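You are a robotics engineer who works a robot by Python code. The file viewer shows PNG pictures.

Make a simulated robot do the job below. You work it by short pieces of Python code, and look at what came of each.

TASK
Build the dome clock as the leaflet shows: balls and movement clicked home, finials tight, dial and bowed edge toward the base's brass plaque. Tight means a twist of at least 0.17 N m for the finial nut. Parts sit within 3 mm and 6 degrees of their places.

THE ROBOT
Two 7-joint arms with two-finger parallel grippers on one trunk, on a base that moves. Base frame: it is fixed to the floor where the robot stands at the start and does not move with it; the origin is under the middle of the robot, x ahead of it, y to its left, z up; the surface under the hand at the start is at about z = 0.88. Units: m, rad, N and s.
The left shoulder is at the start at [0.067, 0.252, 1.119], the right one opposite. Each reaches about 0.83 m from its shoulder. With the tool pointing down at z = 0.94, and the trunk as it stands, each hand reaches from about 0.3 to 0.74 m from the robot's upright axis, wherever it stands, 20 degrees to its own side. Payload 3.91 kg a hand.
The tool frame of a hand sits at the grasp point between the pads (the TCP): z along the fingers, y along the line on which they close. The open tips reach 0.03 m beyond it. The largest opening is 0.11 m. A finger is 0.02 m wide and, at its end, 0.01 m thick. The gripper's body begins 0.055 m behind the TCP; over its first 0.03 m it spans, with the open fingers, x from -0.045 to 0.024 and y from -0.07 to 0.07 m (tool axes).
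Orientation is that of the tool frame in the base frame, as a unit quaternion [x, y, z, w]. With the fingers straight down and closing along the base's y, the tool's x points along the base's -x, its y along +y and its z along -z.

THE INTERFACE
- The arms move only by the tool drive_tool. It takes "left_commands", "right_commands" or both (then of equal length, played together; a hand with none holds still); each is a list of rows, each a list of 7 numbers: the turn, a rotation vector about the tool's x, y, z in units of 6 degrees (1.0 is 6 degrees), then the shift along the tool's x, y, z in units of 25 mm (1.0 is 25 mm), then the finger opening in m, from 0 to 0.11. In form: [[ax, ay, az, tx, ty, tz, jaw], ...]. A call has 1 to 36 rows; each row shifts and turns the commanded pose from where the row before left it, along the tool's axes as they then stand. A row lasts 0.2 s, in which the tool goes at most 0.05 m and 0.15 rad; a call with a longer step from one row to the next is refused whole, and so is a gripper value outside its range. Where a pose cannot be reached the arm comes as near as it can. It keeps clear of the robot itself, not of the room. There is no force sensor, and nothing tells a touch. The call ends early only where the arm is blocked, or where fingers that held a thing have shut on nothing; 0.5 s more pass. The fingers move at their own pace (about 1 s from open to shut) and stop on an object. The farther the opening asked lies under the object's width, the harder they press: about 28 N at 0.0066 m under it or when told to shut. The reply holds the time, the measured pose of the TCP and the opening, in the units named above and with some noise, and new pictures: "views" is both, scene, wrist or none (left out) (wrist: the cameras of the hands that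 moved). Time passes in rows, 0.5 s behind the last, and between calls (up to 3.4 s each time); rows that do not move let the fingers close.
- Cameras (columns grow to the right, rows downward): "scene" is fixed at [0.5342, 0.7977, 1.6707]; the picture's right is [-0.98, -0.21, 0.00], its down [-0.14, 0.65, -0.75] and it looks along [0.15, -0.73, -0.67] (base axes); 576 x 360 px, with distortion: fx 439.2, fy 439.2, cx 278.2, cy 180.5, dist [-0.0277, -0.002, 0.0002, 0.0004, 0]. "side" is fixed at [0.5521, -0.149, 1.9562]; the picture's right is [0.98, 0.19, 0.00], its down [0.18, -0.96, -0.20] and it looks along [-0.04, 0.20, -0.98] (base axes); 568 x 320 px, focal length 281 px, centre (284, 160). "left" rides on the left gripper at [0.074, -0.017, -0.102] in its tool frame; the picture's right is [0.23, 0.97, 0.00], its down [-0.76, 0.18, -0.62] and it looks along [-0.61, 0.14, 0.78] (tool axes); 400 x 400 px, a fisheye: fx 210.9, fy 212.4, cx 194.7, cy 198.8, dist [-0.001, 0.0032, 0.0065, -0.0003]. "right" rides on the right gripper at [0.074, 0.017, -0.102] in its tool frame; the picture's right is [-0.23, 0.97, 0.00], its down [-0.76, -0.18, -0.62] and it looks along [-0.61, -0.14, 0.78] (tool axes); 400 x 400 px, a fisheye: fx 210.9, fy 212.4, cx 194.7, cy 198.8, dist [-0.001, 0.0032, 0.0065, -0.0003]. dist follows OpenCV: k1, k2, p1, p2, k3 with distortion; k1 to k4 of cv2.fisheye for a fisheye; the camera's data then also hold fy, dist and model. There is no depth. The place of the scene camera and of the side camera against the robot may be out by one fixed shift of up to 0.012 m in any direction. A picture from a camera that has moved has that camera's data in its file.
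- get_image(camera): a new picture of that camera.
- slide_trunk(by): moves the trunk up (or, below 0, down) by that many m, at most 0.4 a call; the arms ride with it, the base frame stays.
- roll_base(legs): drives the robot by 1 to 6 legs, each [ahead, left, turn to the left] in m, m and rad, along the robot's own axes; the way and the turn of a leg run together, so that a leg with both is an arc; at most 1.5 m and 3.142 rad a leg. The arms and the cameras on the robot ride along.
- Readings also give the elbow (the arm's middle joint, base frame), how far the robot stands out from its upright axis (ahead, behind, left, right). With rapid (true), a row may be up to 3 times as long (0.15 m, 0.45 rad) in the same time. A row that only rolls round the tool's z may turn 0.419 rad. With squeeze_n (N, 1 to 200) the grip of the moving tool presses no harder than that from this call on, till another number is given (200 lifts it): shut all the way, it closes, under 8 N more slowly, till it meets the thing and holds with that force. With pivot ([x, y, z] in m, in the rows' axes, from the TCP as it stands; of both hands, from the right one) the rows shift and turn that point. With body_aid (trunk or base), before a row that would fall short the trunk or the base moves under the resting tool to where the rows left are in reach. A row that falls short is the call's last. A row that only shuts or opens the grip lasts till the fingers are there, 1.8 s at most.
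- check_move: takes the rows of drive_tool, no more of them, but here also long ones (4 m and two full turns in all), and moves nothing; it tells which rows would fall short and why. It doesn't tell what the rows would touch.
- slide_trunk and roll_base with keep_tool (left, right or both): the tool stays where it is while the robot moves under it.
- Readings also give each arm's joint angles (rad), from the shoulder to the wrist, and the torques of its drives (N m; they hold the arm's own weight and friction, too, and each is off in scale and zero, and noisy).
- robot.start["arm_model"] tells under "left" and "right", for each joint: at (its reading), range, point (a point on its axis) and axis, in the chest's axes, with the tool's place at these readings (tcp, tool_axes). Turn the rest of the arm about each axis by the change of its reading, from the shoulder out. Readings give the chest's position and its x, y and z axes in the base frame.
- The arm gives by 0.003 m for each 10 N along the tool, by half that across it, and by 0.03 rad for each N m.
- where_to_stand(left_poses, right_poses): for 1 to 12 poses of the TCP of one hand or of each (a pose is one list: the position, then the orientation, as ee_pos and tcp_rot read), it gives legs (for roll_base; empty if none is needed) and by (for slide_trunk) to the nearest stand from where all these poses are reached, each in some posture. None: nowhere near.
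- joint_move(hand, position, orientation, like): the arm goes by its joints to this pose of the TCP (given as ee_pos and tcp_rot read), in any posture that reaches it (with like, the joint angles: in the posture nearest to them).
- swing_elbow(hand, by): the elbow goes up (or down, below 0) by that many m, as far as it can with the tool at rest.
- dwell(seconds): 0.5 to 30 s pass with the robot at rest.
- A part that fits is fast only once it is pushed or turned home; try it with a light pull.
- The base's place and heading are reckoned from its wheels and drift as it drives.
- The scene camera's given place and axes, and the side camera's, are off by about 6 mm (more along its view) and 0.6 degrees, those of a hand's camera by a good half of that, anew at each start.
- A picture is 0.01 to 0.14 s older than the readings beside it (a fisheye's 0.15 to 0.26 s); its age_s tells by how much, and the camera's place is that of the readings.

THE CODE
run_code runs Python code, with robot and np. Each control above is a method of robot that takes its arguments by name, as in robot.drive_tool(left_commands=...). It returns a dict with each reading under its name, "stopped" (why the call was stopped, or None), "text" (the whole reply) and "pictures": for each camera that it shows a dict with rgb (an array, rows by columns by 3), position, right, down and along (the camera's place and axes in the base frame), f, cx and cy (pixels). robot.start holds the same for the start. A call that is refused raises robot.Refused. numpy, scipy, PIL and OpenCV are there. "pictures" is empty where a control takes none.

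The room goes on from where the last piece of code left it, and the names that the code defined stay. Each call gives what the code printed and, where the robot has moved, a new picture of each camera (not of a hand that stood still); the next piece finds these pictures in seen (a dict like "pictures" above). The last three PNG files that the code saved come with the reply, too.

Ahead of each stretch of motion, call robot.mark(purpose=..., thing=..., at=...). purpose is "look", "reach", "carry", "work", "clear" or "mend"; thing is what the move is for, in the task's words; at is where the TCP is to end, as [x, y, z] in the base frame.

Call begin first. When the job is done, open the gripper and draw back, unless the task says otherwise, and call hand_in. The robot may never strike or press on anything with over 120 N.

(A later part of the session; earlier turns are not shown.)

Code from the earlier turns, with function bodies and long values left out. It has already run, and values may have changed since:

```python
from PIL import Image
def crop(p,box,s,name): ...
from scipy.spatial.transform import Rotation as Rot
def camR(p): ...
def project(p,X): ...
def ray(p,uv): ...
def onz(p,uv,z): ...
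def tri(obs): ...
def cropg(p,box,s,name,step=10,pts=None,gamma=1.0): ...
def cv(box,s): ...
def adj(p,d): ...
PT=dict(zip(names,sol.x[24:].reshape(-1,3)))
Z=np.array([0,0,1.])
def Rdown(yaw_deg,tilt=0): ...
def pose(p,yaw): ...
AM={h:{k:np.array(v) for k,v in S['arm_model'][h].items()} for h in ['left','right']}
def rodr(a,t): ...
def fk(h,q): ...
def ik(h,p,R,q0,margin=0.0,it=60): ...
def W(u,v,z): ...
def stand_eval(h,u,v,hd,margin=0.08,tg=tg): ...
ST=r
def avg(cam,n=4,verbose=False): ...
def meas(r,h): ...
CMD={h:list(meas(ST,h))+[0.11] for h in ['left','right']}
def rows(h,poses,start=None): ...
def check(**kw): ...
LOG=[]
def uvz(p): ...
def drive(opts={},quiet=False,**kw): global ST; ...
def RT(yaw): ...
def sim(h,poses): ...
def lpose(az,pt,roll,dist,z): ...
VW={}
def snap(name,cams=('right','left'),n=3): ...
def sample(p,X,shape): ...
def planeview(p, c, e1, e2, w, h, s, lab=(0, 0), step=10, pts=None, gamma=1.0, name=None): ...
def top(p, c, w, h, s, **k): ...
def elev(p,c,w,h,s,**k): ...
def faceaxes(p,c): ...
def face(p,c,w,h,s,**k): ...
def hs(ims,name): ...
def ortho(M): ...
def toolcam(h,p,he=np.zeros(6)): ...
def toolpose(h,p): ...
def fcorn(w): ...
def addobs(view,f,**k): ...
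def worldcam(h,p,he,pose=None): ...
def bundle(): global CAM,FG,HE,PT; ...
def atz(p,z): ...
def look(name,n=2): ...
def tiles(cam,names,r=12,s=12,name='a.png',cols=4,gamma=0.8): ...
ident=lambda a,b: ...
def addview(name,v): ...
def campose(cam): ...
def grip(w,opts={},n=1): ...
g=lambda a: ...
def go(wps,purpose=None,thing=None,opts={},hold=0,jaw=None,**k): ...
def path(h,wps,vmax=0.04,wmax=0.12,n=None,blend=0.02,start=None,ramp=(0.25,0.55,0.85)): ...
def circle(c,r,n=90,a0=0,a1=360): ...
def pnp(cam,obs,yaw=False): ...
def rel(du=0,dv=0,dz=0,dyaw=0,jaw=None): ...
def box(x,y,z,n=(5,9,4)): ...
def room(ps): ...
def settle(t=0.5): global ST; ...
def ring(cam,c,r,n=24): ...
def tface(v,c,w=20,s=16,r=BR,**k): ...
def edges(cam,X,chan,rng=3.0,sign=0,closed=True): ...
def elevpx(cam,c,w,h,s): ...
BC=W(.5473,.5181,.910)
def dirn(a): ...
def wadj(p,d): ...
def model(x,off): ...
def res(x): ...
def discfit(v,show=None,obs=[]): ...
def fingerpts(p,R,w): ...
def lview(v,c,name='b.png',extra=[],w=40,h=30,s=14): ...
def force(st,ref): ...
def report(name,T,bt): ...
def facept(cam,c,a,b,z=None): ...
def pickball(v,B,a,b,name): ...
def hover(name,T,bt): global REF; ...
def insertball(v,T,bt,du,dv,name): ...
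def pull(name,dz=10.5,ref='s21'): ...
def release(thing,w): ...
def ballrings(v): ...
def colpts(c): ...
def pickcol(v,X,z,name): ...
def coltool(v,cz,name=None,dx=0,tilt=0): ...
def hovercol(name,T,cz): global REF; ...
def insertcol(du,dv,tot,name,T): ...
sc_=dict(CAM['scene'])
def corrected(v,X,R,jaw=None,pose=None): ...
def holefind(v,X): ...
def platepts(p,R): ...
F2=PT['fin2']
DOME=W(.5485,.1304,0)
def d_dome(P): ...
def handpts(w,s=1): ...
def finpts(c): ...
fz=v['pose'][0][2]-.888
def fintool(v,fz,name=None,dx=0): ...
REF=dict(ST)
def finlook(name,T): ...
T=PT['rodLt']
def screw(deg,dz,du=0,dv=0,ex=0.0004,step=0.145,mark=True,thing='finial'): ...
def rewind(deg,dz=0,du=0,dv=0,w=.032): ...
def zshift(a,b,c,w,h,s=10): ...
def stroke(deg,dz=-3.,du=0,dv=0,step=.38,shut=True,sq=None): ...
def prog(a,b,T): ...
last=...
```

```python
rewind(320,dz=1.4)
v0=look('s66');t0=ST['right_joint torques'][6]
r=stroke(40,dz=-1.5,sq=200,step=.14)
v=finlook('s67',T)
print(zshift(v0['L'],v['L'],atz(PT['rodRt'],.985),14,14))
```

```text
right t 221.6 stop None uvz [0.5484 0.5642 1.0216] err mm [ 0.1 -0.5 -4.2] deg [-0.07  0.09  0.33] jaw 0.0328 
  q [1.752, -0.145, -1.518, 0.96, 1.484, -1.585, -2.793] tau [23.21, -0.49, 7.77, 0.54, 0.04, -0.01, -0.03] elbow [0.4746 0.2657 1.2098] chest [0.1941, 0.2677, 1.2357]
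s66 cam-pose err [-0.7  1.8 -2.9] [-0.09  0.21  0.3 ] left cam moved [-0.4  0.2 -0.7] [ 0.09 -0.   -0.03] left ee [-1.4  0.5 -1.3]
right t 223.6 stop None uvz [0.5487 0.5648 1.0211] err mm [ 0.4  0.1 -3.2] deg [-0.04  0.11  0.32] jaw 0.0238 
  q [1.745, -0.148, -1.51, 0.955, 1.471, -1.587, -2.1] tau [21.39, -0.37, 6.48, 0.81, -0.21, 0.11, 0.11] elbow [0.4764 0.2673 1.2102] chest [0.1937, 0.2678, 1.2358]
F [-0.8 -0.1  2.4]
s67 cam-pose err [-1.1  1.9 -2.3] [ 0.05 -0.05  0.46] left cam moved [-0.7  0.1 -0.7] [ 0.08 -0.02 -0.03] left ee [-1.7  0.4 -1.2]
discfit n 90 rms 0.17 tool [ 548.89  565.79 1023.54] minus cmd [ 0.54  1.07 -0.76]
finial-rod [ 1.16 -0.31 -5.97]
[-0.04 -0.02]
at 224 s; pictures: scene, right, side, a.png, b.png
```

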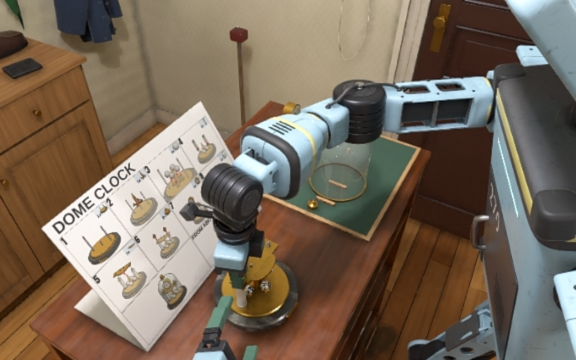

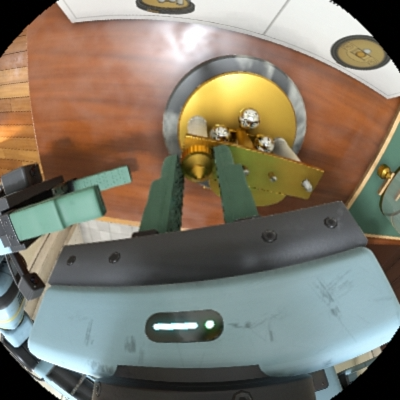

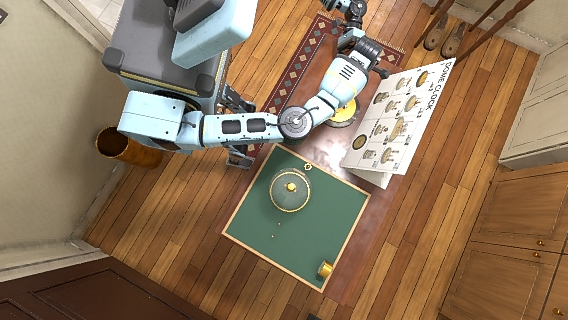

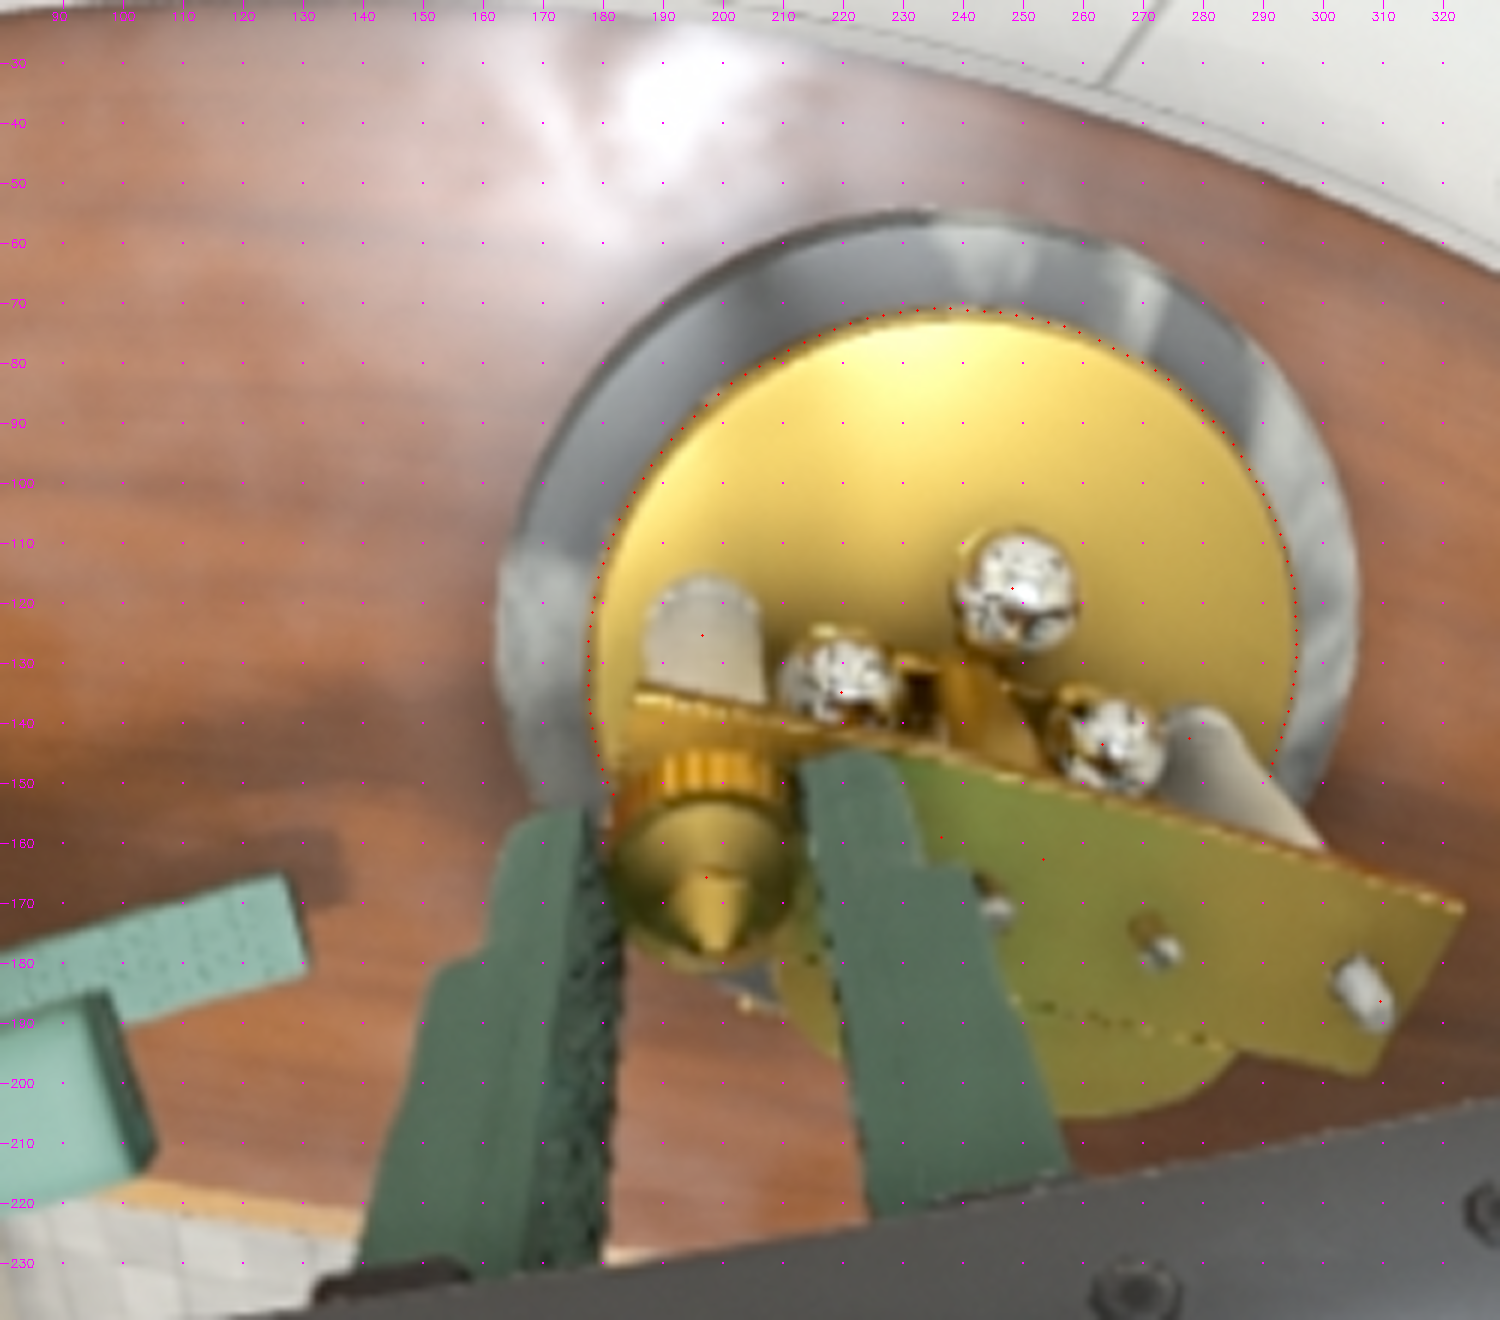

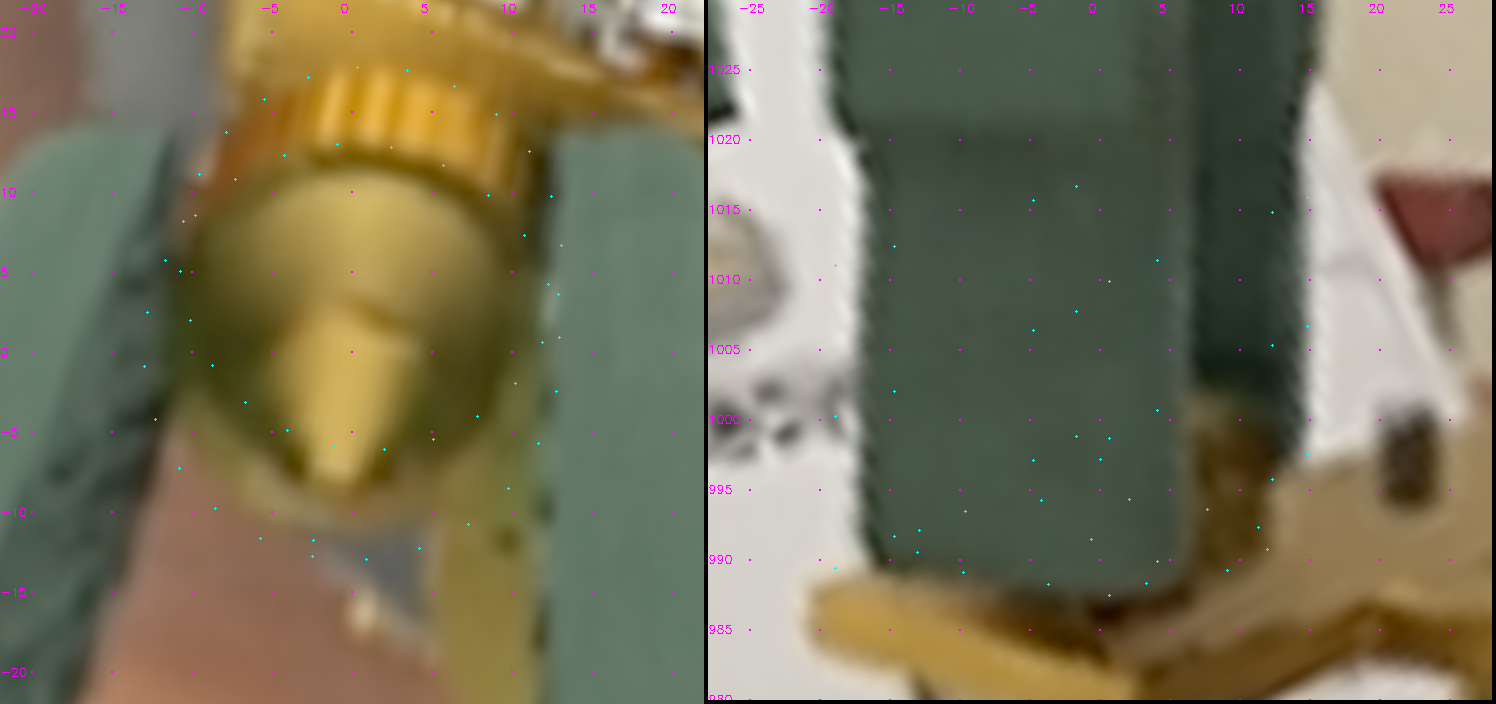

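```python
ks=['s59','s61','s62','s63','s64','s65','s67']
ims=[planeview(VW[k]['T'],np.array([0.008,0,fz-.011]),np.array([0,1.,0]),np.array([1.,0,0]),26,13,10,step=5,gamma=.7) for k in ks]
ims.append(np.zeros_like(ims[0]));ims.append(np.zeros_like(ims[0]))
Image.fromarray(np.vstack([np.hstack(ims[i:i+3]) for i in (0,3,6)])).save('a.png')
for st,c in LOG[-14:]: print(st['t'],st['right_gripper_width'],st['right_joint torques'][6],st['right_joint angles'][6])
print(ST['text'])
```

```text
171.5 0.0223 0.12 -0.01
175.8 0.0223 0.06 2.787
179.4 0.0314 0.07 -2.794
184.2 0.0225 0.07 2.777
187.9 0.0321 0.02 -2.794
192.1 0.0223 0.11 2.777
195.8 0.0324 0.02 -2.794
200.6 0.0224 0.04 2.779
204.3 0.0319 0.07 -2.796
209.1 0.0238 0.04 2.78
212.8 0.0319 0.01 -2.794
217.8 0.0236 0.02 2.775
221.6 0.0328 -0.03 -2.793
223.6 0.0238 0.11 -2.1
t: 223.6
left_ee_pos: [0.6806, 0.4608, 0.9785]
left_tcp_rot: [-0.154, 0.763, -0.617, -0.115]
left_gripper_width: 0.1101
left_joint angles: [1.176, 0.89, -1.234, 1.408, -0.471, 1.035, -2.909]
left_joint torques: [17.26, 5.46, 6.93, 1.93, 0.89, 0.2, 0.17]
left_elbow: [0.4023, 0.7593, 1.1017]
right_ee_pos: [0.7027, 0.3554, 1.0211]
right_tcp_rot: [1.0, 0.029, -0.001, 0.0]
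right_gripper_width: 0.0238
right_joint angles: [1.745, -0.148, -1.51, 0.955, 1.471, -1.587, -2.1]
right_joint torques: [21.39, -0.37, 6.48, 0.81, -0.21, 0.11, 0.11]
right_elbow: [0.5375, 0.0976, 1.2102]
right joints allow a turn about the tool's z of: [5.061, -0.873]
trunk travel left (down, up): [-0.485, 0.03]
robot x, y, heading: [0.1851, 0.2711, 0.007]
stands out: [0.618, 0.28, 0.566, 0.314]
chest position: [0.1937, 0.2678, 1.2358]
chest axes: [[0.9695, 0.0018, -0.2451], [-0.0019, 1.0, 0.0], [0.2451, 0.0005, 0.9695]]
at 224 s; pictures: a.png
```

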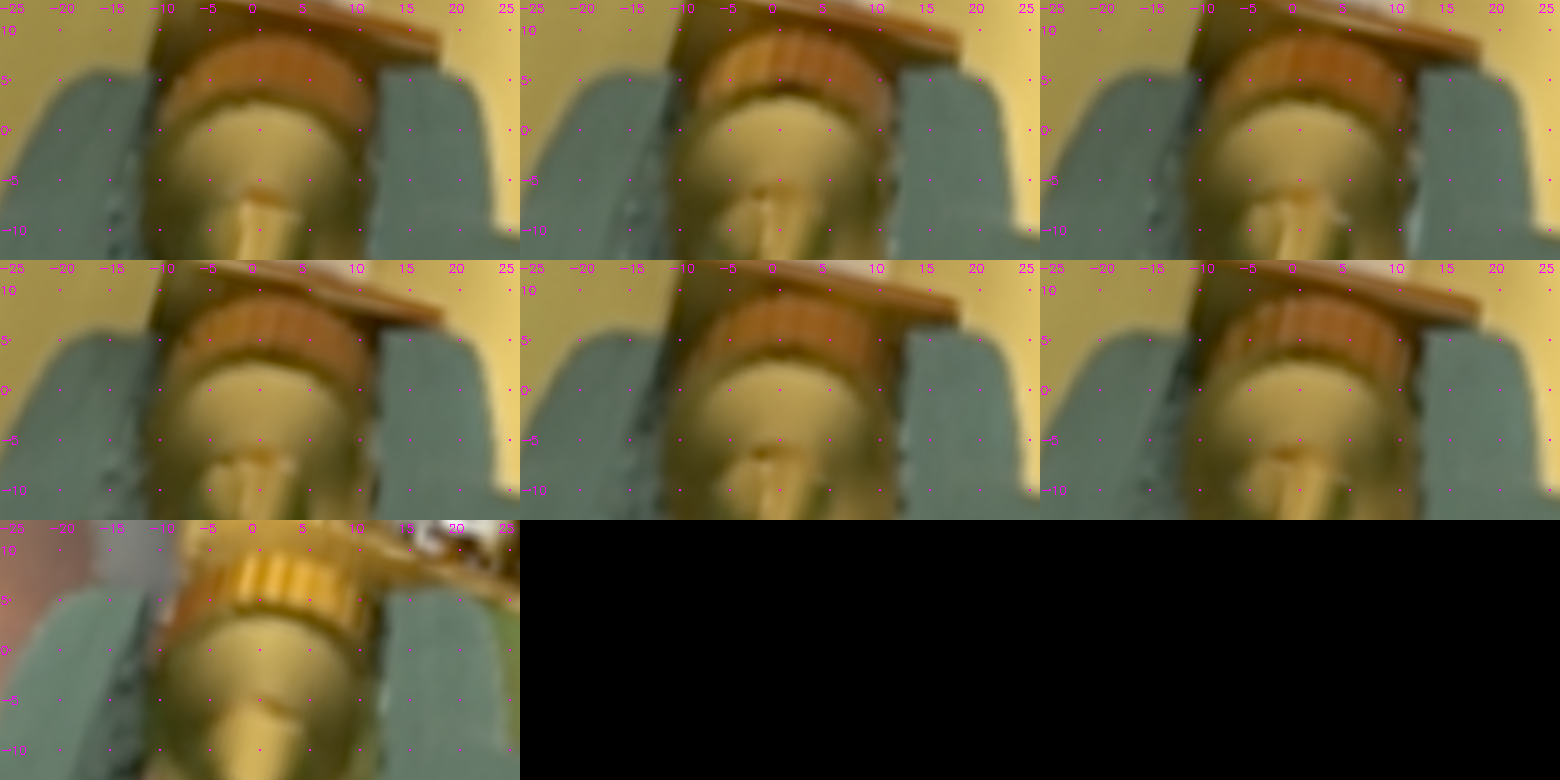

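```python
def tighten(step=6,lim=.3,nmax=8):
    robot.mark(purpose='work',thing='finial',at=[round(float(x),4) for x in CMD['right'][0]])
    for i in range(nmax):
        r=drive(right=[rel(dyaw=-step)],quiet=True);p,R=meas(r,'right')
        t=r['right_joint torques'][6]
        print(i,'q7',r['right_joint angles'][6],'jaw',r['right_gripper_width'],'tau7',t,'lag',np.round(np.degrees((R*CMD['right'][1].inv()).as_rotvec()[2]),2),r['stopped'],force(r,REF))
        if t>lim or r['stopped']: break
tighten()
v=look('s68');print(zshift(v0['L'],v['L'],atz(PT['rodRt'],.985),14,14))
```

```text
0 q7 -1.991 jaw 0.0234 tau7 0.05 lag 0.14 None [-0.1 -0.1  2.6]
1 q7 -1.881 jaw 0.0227 tau7 0.03 lag 0.05 None [-0.   0.4  2.4]
2 q7 -1.791 jaw 0.0227 tau7 0.4 lag 1.11 None [-0.5  0.6  2.9]
s68 cam-pose err [-0.3  2.  -2.8] [ 0.01 -0.17  1.1 ] left cam moved [-0.5  0.2 -0.7] [ 0.09 -0.01 -0.02] left ee [-1.5  0.5 -1.2]
[-0.13 -0.09]
at 225 s; pictures: scene, right, side
```

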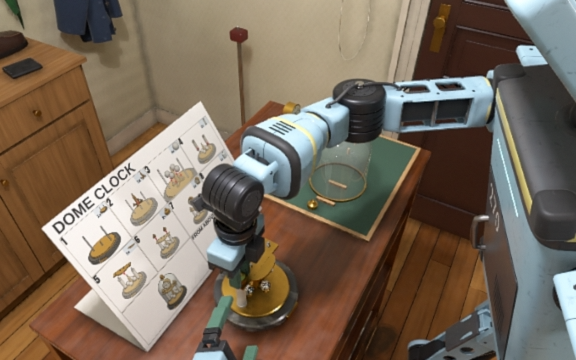

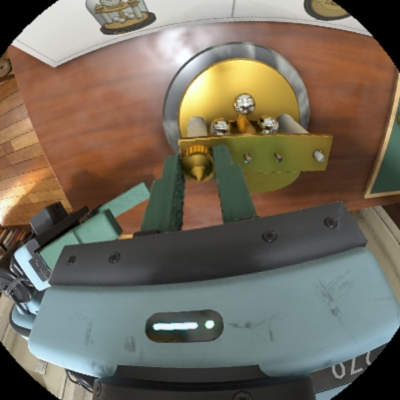

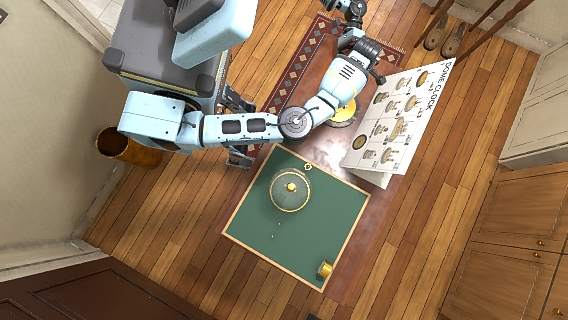

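```python
print(uvz(F2),uvz(DOME))
dd=atz(F2,0)-atz(DOME,0);dd/=np.linalg.norm(dd);Y2=np.degrees(np.arctan2(-uvz(dd)[1],-uvz(dd)[0]))%360;print(Y2)
LEAN=Rot.from_rotvec(np.cross(Z,dd)*np.radians(6));R2=LEAN*RT(Y2);print(uvz(R2.apply([0,0,-1.])),uvz(R2.apply([1,0,0.])))
G2=atz(F2,.888)-R2.apply([0,0,.033])
p0,R0,_=CMD['right']
wps=[(atz(p0,1.075),Rot.from_euler('z',5,degrees=True)*R0,.036),(W(.56,.40,1.075),RT(235),.04),(G2+dd*.02+Z*.075,R2,.04)]
ps=path('right',wps,start=[p0,R0,.034]);print(len(ps));room(ps)
ps2=ps+path('right',[(G2+Z*.003,R2,.04)],start=ps[-1]);room(ps2)
print(np.round(sim('right',ps2)[-1][0],2))
```

```text
[0.5613 0.2453 0.8983] [0.5485 0.1304 0.    ]
263.66242024342733
[0.0115 0.1039 0.9945] [ 0.1098  0.9884 -0.1045]
15
room: hand-dome, arm-dome, hand-leaflet, arm-leaflet, lefthand, -ik, q7 margin [ 0.0434  0.0525  0.1088  0.1795  0.0273 -0.0132 -0.002 ]
right hand would fall short: row 14, 15 (row 14: joint 7 at its end (1 is at the shoulder); short by 0.015 m and 0.052 rad; another posture of the arm reaches the last pose; with body_aid the robot looks for a place from which the rows are in reach)
room: hand-dome, arm-dome, hand-leaflet, arm-leaflet, lefthand, -ik, q7 margin [ 0.007   0.0308  0.0848  0.1515  0.0273 -0.0132 -0.002 ]
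right hand would fall short: row 14, 15 (row 14: joint 7 at its end (1 is at the shoulder); short by 0.015 m and 0.052 rad; another posture of the arm reaches the last pose; with body_aid the robot looks for a place from which the rows are in reach)
[ 2.08  0.6  -2.29  1.91  1.57 -1.08 -3.  ]
at 225 s; pictures: scene, side
```

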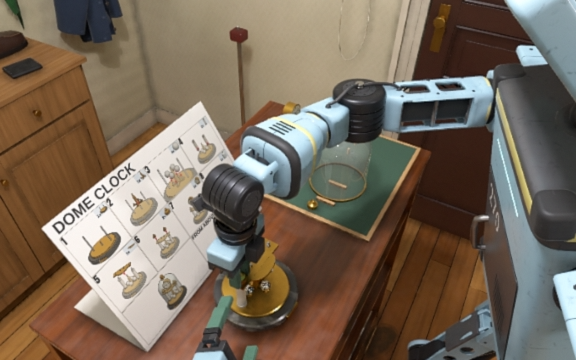

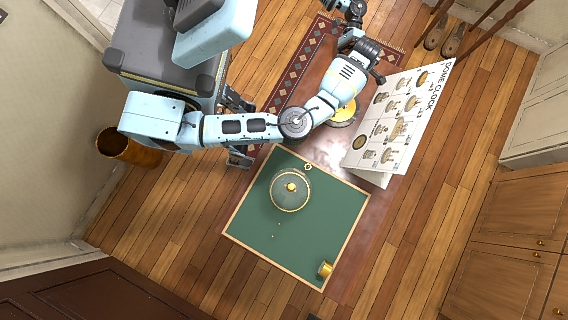

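```python
for Y in (255,250,245,240):
  for ln,ex in ((6,0),(7,0),(5,.003),(6,.003)):
    d=dirn(Y-180);R2=Rot.from_rotvec(np.cross(Z,d)*np.radians(ln))*RT(Y)
    G2=atz(F2,.888)-R2.apply([-ex,0,.033])
    wps=[(atz(p0,1.075),Rot.from_euler('z',5,degrees=True)*R0,.036),(W(.56,.40,1.075),RT(230),.04),(G2+dd*.02+Z*.075,R2,.04)]
    ps=path('right',wps,start=[p0,R0,.034]);ps2=ps+path('right',[(G2,R2,.04)],start=ps[-1])
    S=sim('right',ps2)
    print(Y,ln,ex,'clear',np.round(d_dome(G2+R2.apply(handpts(.04))).min()*1e3,1),'q7 min',np.round(min(s[0][6] for s in S),2),np.round(S[-1][0],2))
```

```text
255 6 0 clear 5.7 q7 min -2.99 [ 1.57  0.76 -1.62  1.86  1.35 -1.52 -2.99]
255 7 0 clear 7.4 q7 min -2.99 [ 1.58  0.75 -1.63  1.85  1.35 -1.53 -2.99]
255 5 0.003 clear 7.1 q7 min -2.99 [ 1.57  0.76 -1.62  1.87  1.34 -1.5  -2.99]
255 6 0.003 clear 8.7 q7 min -2.99 [ 1.57  0.75 -1.62  1.86  1.35 -1.52 -2.99]
250 6 0 clear 3.9 q7 min -2.91 [ 1.57  0.76 -1.62  1.86  1.36 -1.52 -2.91]
250 7 0 clear 5.5 q7 min -2.91 [ 1.57  0.75 -1.62  1.85  1.36 -1.53 -2.91]
250 5 0.003 clear 5.2 q7 min -2.91 [ 1.57  0.77 -1.61  1.86  1.35 -1.5  -2.91]
250 6 0.003 clear 6.8 q7 min -2.91 [ 1.57  0.75 -1.62  1.85  1.36 -1.52 -2.91]
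245 6 0 clear 2.1 q7 min -2.84 [ 1.57  0.76 -1.61  1.85  1.36 -1.52 -2.84]
245 7 0 clear 3.8 q7 min -2.84 [ 1.57  0.75 -1.62  1.84  1.37 -1.53 -2.84]
245 5 0.003 clear 3.5 q7 min -2.84 [ 1.56  0.77 -1.61  1.86  1.36 -1.5  -2.84]
245 6 0.003 clear 5.0 q7 min -2.84 [ 1.57  0.76 -1.61  1.84  1.37 -1.52 -2.84]
240 6 0 clear 0.9 q7 min -2.76 [ 1.56  0.77 -1.61  1.85  1.37 -1.51 -2.76]
240 7 0 clear 2.5 q7 min -2.76 [ 1.57  0.75 -1.61  1.83  1.38 -1.53 -2.76]
240 5 0.003 clear 2.1 q7 min -2.76 [ 1.56  0.77 -1.6   1.85  1.36 -1.5  -2.76]
240 6 0.003 clear 3.6 q7 min -2.76 [ 1.56  0.76 -1.61  1.84  1.37 -1.51 -2.76]
at 225 s; pictures: none, as the robot has not moved
```

```python
Y2=249;d2=dirn(Y2-180);R2=Rot.from_rotvec(np.cross(Z,d2)*np.radians(7))*RT(Y2);FB=np.array([-.003,0,.0338])
G2=atz(F2,.888)-R2.apply(FB)
wps=[(atz(p0,1.075),Rot.from_euler('z',5,degrees=True)*R0,.036),(W(.56,.40,1.075),RT(230),.04),(G2+dd*.015+Z*.06,R2,.04)]
ps=path('right',wps,start=[p0,R0,.034],blend=.012);ps2=ps+path('right',[(G2,R2,.04)],start=ps[-1]);room(ps2)
r=check(right=ps2)
if 'short' not in r['text']:
    release('finial',.034)
    go(wps,'reach','finial',blend=.012);settle()
    v=look('s69',n=3)
    hs([top(v['R'],atz(F2,.899),30,30,10,pts=finpts(F2),gamma=.7),elev(v['L'],atz(T,1.000),25,22,14,step=5,gamma=.8)],'a.png')
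    elev(v['L'],atz(BC,.96),80,65,9,step=10,gamma=.8,name='b.png')
```

```text
room: hand-dome, arm-dome, hand-leaflet, arm-leaflet, lefthand, -ik, q7 margin [ 0.0083 -0.0147  0.086   0.1336  0.0273 -0.0002  0.1009]
every row is in reach
every row is in reach
right t 225.7 stop None uvz [0.5488 0.5658 1.0207] err mm [ 0.4  1.1 -3.6] deg [-0.07 -0.25  0.07] jaw 0.0343 
  q [1.751, -0.145, -1.522, 0.962, 1.478, -1.578, -1.777] tau [23.11, -1.46, 6.98, 0.4, -0.04, 0.03, 0.04] elbow [0.4779 0.261  1.2107] chest [0.1941, 0.2677, 1.2356]
right t 229.2 stop None uvz [0.5668 0.2666 0.9762] err mm [ 1.3 -0.2 -5. ] deg [ 0.01 -0.02  0.31] jaw 0.0403 
  q [1.669, 0.716, -1.581, 1.845, 1.464, -1.616, -2.883] tau [19.76, 0.16, 8.85, 0.92, 0.0, -0.13, 0.06] elbow [ 0.5137 -0.0158  1.1903] chest [0.1939, 0.2674, 1.2377]
settled err mm [ 0.9  0.2 -3.5] jaw 0.0403 tau [19.07, -0.02, 8.69, 1.76, 0.0, -0.02, 0.04]
s69 cam-pose err [ 1.6  2.5 -4.7] [ 0.03 -0.21  0.41] left cam moved [-0.4  0.2 -0.8] [ 0.09  0.   -0.03] left ee [-1.4  0.5 -1.3]
at 230 s; pictures: scene, right, side, a.png, b.png
```

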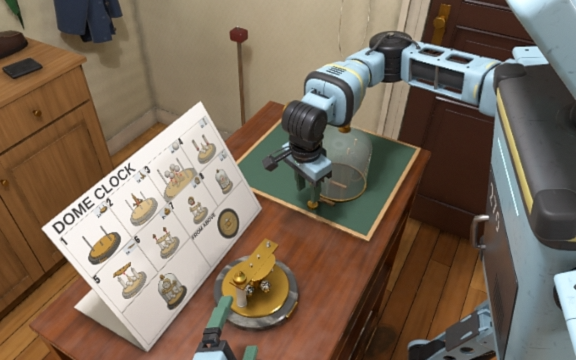

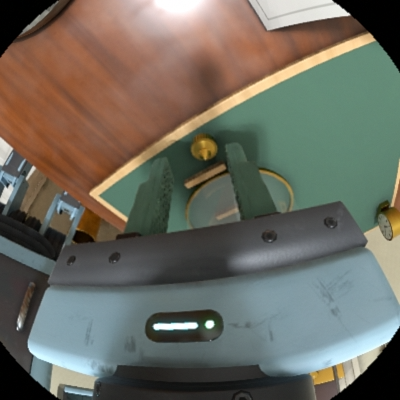

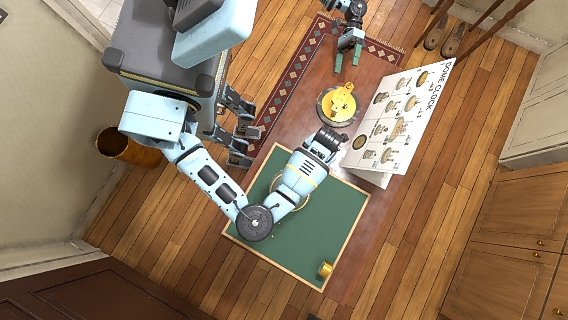

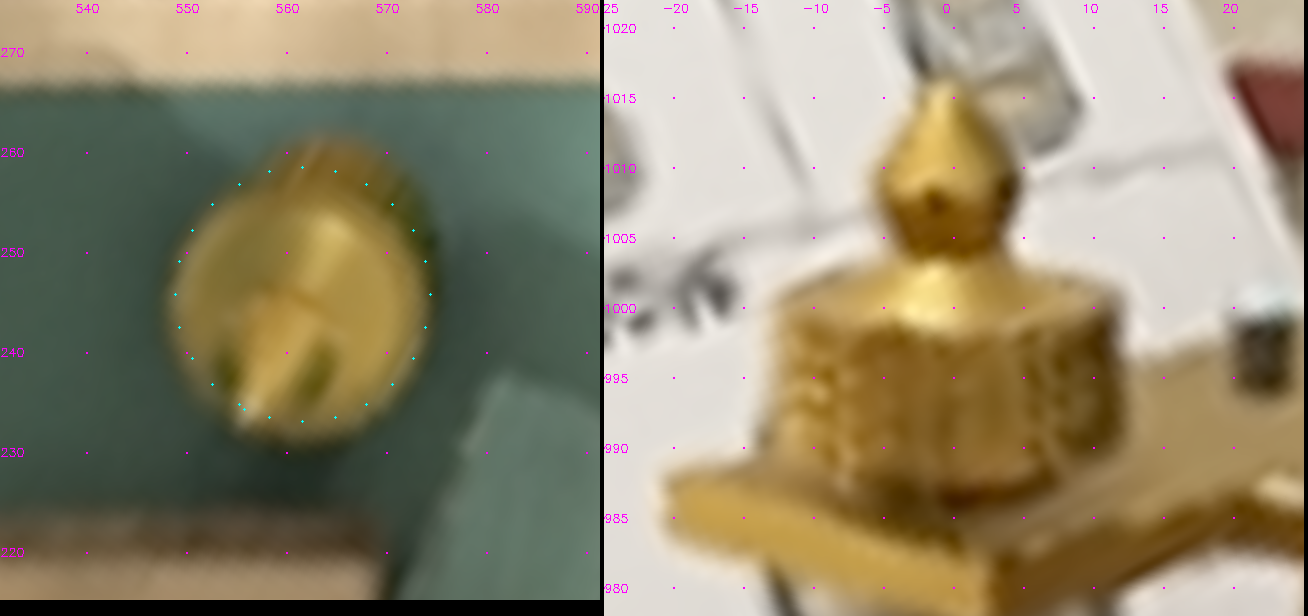

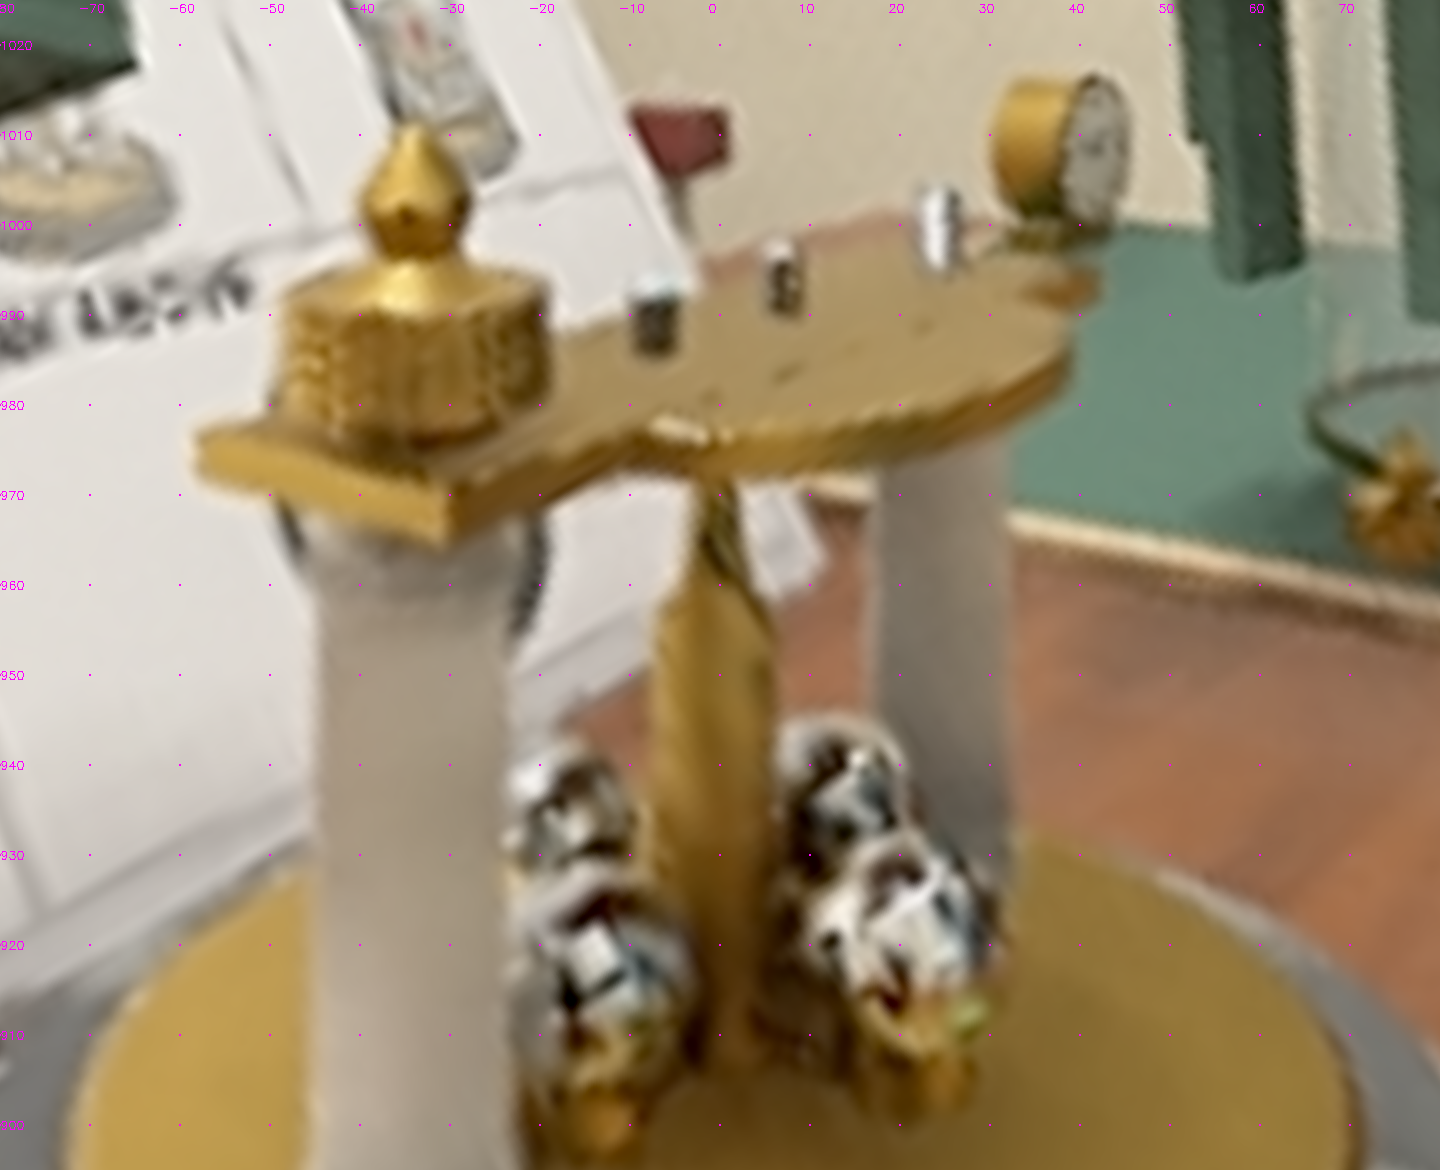

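```python
def armpts(st,h='right'):
    Rc=np.array(st['chest axes']).T;x,R,pts,axs=fk(h,st[h+'_joint angles']);return np.array(st['chest position'])+pts@Rc.T,axs@Rc.T
P,A=armpts(ST);print(np.round(np.array([uvz(p) for p in P])*1e3))
S=sim('right',path('right',[(G2,R2,.04)]));print(np.round(np.array([uvz(p) for p in S[-1][2]])*1e3),np.round(S[-1][0],2))
sc_['rgb']=avg('scene',4)['rgb'] if isinstance(avg('scene',1),dict) else avg('scene',4)
K=atz(DOME,1.083)
ax=np.linspace(P[3],P[5],12)
hs([elev(sc_,K,160,160,2.5,step=20,pts=np.r_[ax,[K]]),elev(v['L'],K,160,160,2.5,step=20,pts=np.r_[ax,[K]])],'a.png')
```

```text
[[ 174.  150. 1233.]
 [ 197.   84. 1233.]
 [ 289.   47. 1222.]
 [ 515.  -12. 1193.]
 [ 554.   82. 1182.]
 [ 576.  289. 1167.]
 [ 573.  283. 1112.]]
[[ 174.  150. 1233.]
 [ 197.   84. 1233.]
 [ 287.   44. 1215.]
 [ 507.  -23. 1168.]
 [ 547.   69. 1145.]
 [ 572.  273. 1110.]
 [ 570.  267. 1055.]] [ 1.58  0.74 -1.63  1.83  1.37 -1.52 -2.9 ]
at 230 s; pictures: a.png
```

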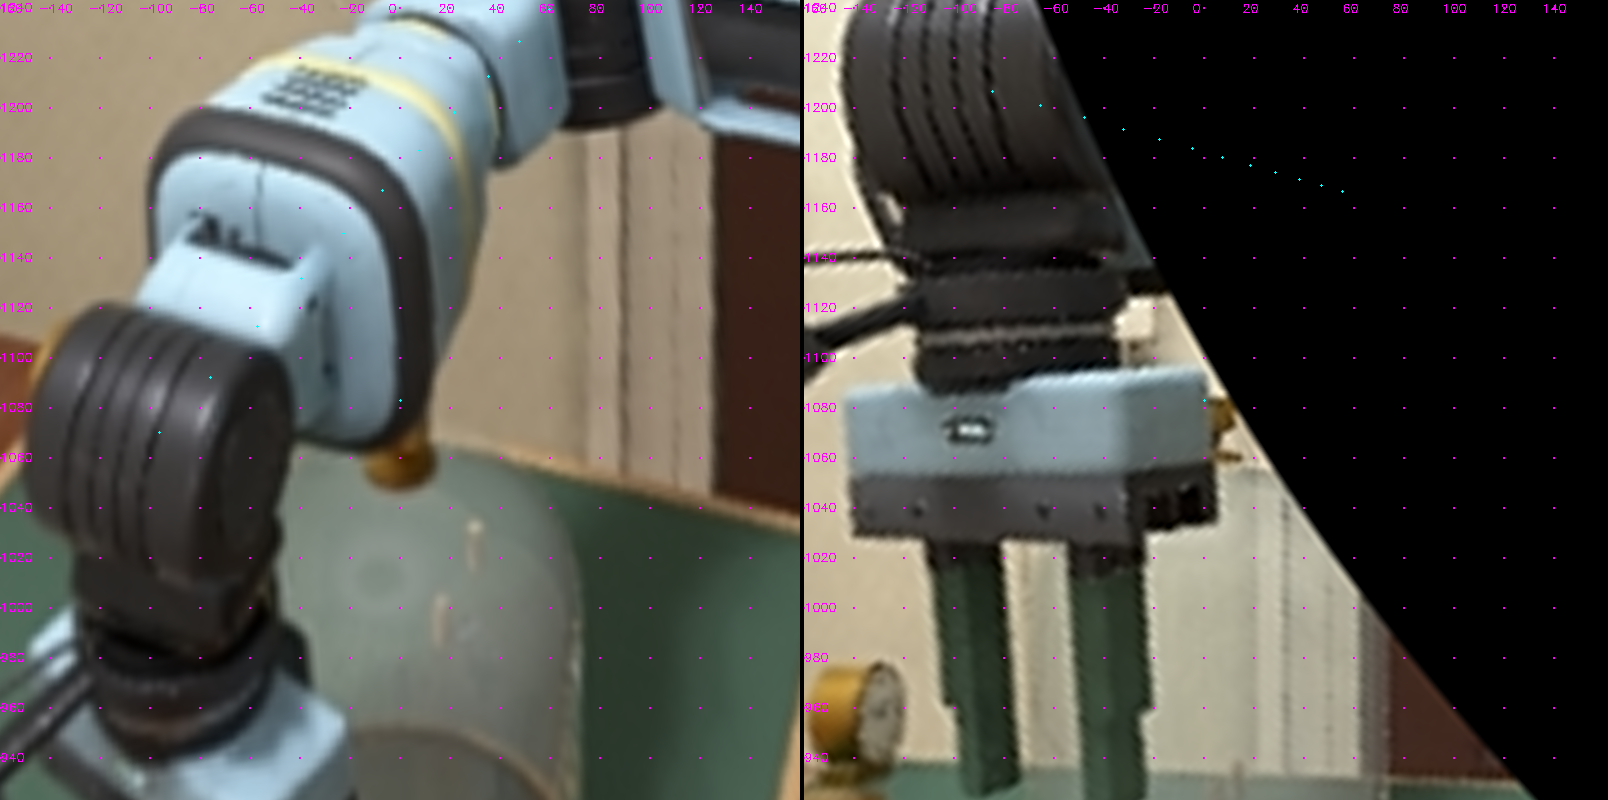

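```python
from scipy.optimize import least_squares
def ik_el(p,R,ez,q0,h='right'):
    Rc=np.array(ST['chest axes']).T;pc=np.array(ST['chest position'])
    def f(q):
        x,Rm,pts,axs=fk(h,q);return np.r_[Rc@x+pc-p,.3*(Rot.from_matrix(Rc@Rm)*R.inv()).as_rotvec(),(Rc@pts[3]+pc)[2]-ez]
    r=least_squares(f,q0);pts=fk(h,r.x)[2]@Rc.T+pc;return r.x,np.abs(r.fun).max(),pts
print(np.round(AM['right']['range'],2).tolist())
q=np.array(ST['right_joint angles']);pn,Rn=meas(ST,'right')
for ez in (1.19,1.24,1.29,1.34,1.39):
    q,e,pts=ik_el(pn,Rn,ez,q)
    st0=ST;ST=dict(st0);ST['right_joint angles']=list(q);S=sim('right',path('right',[(G2,R2,.04)]));ST=st0
    Pn=S[-1][2];print(ez,np.round(q,2),round(e,4),'-> at grasp',np.round(S[-1][0],2),np.round(uvz(Pn[3])*1e3),'axis-dome',np.round(d_dome(np.linspace(Pn[3],Pn[5],40)).min()*1e3))
```

```text
[[-1.15, 2.97], [-0.4, 2.57], [-2.57, 2.57], [0.03, 2.51], [-2.86, 2.86], [-2.01, 2.01], [-3.0, 3.0]]
1.19 [ 1.66  0.72 -1.57  1.85  1.46 -1.63 -2.88] 0.0 -> at grasp [ 1.57  0.74 -1.62  1.83  1.36 -1.53 -2.9 ] [ 507.  -23. 1166.] axis-dome 49.0
1.24 [ 1.87  0.69 -1.84  1.85  1.58 -1.45 -2.87] 0.0 -> at grasp [ 1.78  0.71 -1.9   1.83  1.48 -1.36 -2.87] [ 517.  -12. 1213.] axis-dome 69.0
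1.29 [ 2.07  0.63 -2.11  1.85  1.71 -1.26 -2.89] 0.0 -> at grasp [ 1.98  0.63 -2.17  1.83  1.61 -1.17 -2.87] [ 522.    9. 1262.] axis-dome 87.0
1.34 [ 2.25  0.51 -2.37  1.85  1.87 -1.06 -2.93] 0.0 -> at grasp [ 2.15  0.5  -2.43  1.83  1.77 -0.96 -2.9 ] [ 520.   45. 1310.] axis-dome 105.0
1.39 [ 2.41  0.31 -2.63  1.85  2.13 -0.83 -3.07] 0.0 -> at grasp [ 2.23  0.41 -2.57  1.83  1.89 -0.84 -2.94] [ 515.   71. 1336.] axis-dome 112.0
at 230 s; pictures: none, as the robot has not moved
```

```python
F2=W(.5612,.2442,.898);G2=atz(F2,.888)-R2.apply(FB)
robot.mark(purpose='reach',thing='finial',at=[round(float(x),4) for x in G2])
ST=robot.swing_elbow(hand='right',by=0.1);print(ST['stopped'],ST['right_joint angles'],uvz(ST['right_elbow']),np.round(uvz(meas(ST,'right')[0]-CMD['right'][0])*1e3,1))
v=look('s70')
top(v['R'],atz(F2,.899),30,30,10,pts=finpts(F2),gamma=.7,name='a.png')
tg=corrected(v,G2,R2);room(path('right',[tg]))
```

```text
None [2.082, 0.623, -2.115, 1.845, 1.714, -1.26, -2.889] [0.5179 0.0155 1.2886] [ 0.6  0.2 -3.6]
s70 cam-pose err [ 1.5  2.5 -4.8] [ 0.02 -0.23  0.37] left cam moved [-0.7  0.5 -1.3] [ 0.08  0.03 -0.03] left ee [-1.7  0.7 -1.7]
room: hand-dome, arm-dome, hand-leaflet, arm-leaflet, lefthand, -ik, q7 margin [ 0.0057  0.0245  0.0883  0.1364  0.2674 -0.0001  0.1203]
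every row is in reach
at 231 s; pictures: scene, side, a.png
```

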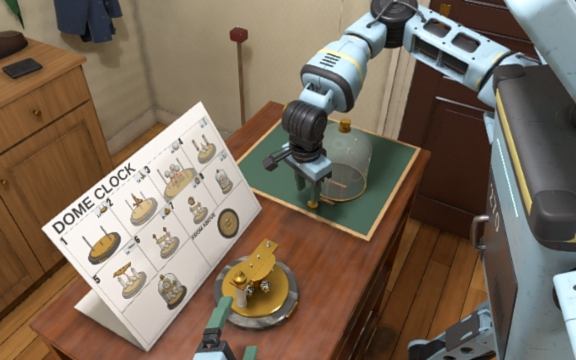

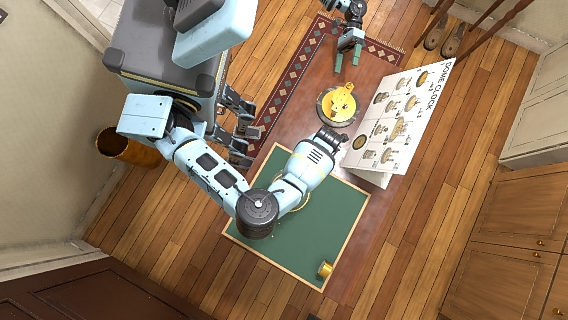

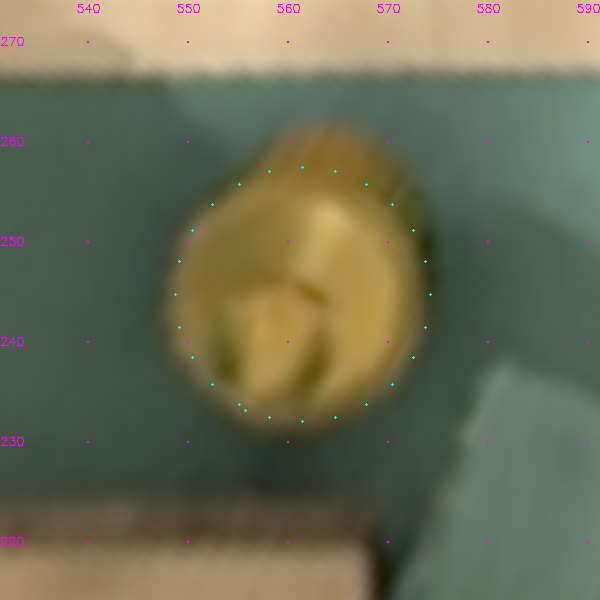

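```python
top(v['R'],W(.555,.215,.892),70,60,8,pts=np.r_[circle(atz(DOME,.892),.0745,72),fingerpts(G2,R2,.032)],gamma=.7,name='a.png')
X=W(.548,.265,.89);c=[]
for k,w in VW.items():
    if 'R' in w:
        d=uvz(w['R']['position']-X);px=project(w['R'],X[None])[0]
        if np.linalg.norm(d)<.3 and 20<px[0]<380 and 5<px[1]<205: c.append(k);print(k,np.round(d*1e3),np.round(px))
ims=[top(VW[k]['R'],W(.548,.265,.888),20,20,8,step=5,gamma=.7) for k in c[:10]]
ims+=[np.zeros_like(ims[0])]*(10-len(ims))
Image.fromarray(np.vstack([np.hstack(ims[:5]),np.hstack(ims[5:])])).save('b.png')
```

```text
s39 [-54. 154. 201.] [42. 18.]
s69 [ 62.  77. 182.] [180. 136.]
s70 [ 62.  77. 182.] [180. 136.]
at 231 s; pictures: a.png, b.png
```

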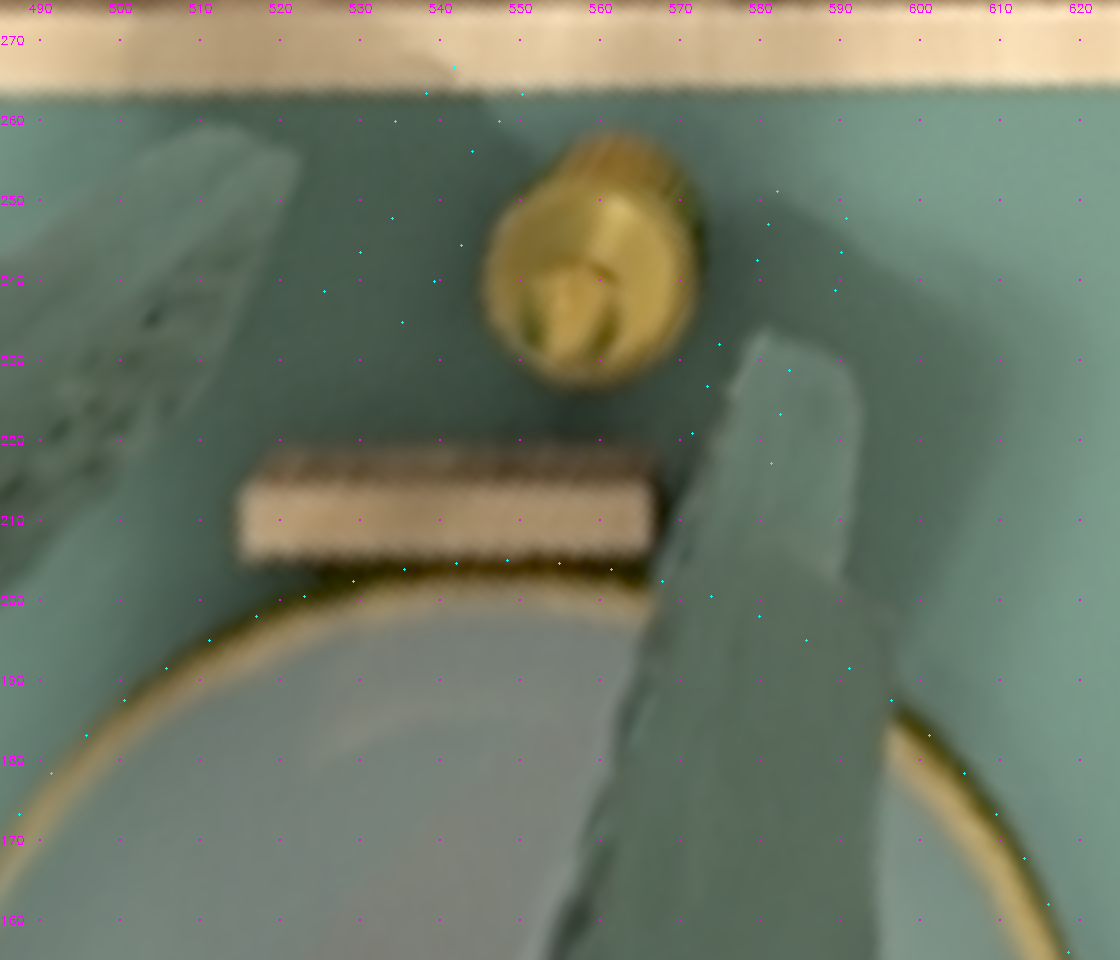

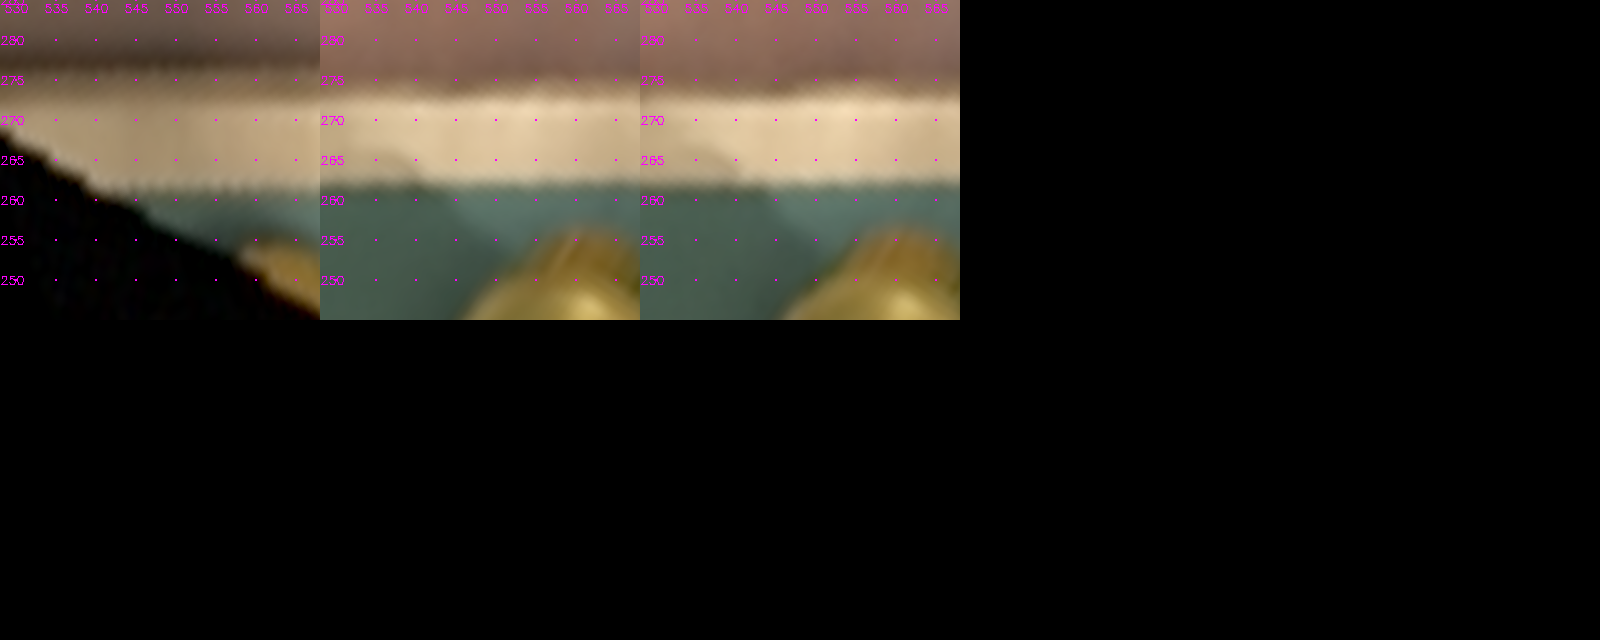

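```python
R2=Rot.from_rotvec(np.cross(Z,d2)*np.radians(8))*RT(Y2);FB=np.array([-.002,0,.035])
G2=atz(F2,.888)-R2.apply(FB);print(d_dome(G2+R2.apply(handpts(.033))).min())
a=corrected(v,G2+dd*.006+Z*.025,R2,.033);b=corrected(v,G2+dd*.001+Z*.005,R2,.033)
go([a,b],'reach','finial',vmax=.015,blend=.005);settle();REF=ST
v=look('s71')
hs([top(v['R'],atz(F2,.899),30,30,12,pts=finpts(F2),gamma=.7,step=5),elev(v['L'],atz(F2,.905),40,30,9,step=5,gamma=.8,pts=np.r_[finpts(F2),fingerpts(*v['pose'],.033)])],'a.png')
print(uvz(v['pose'][0]-G2)*1e3)
```

```text
0.007893391513331838
right t 232.7 stop None uvz [0.5641 0.251  0.9279] err mm [ 1.4  0.8 -3.7] deg [-0.01  0.04  0.04] jaw 0.0326 
  q [2.002, 0.63, -2.171, 1.827, 1.642, -1.194, -2.882] tau [19.54, -0.67, 7.42, -0.23, -0.07, -0.03, 0.05] elbow [0.523  0.0122 1.2656] chest [0.1951, 0.2686, 1.2366]
settled err mm [ 1.3  0.9 -3.6] jaw 0.0326 tau [19.67, -0.23, 8.03, -0.3, -0.01, -0.07, 0.0]
s71 cam-pose err [ 0.9  1.8 -3.8] [-0.04  0.04  0.17] left cam moved [-0.5  0.3 -0.8] [ 0.09 -0.   -0.02] left ee [-1.5  0.6 -1.3]
[0.1382 0.9548 5.523 ]
at 233 s; pictures: scene, right, side, a.png
```

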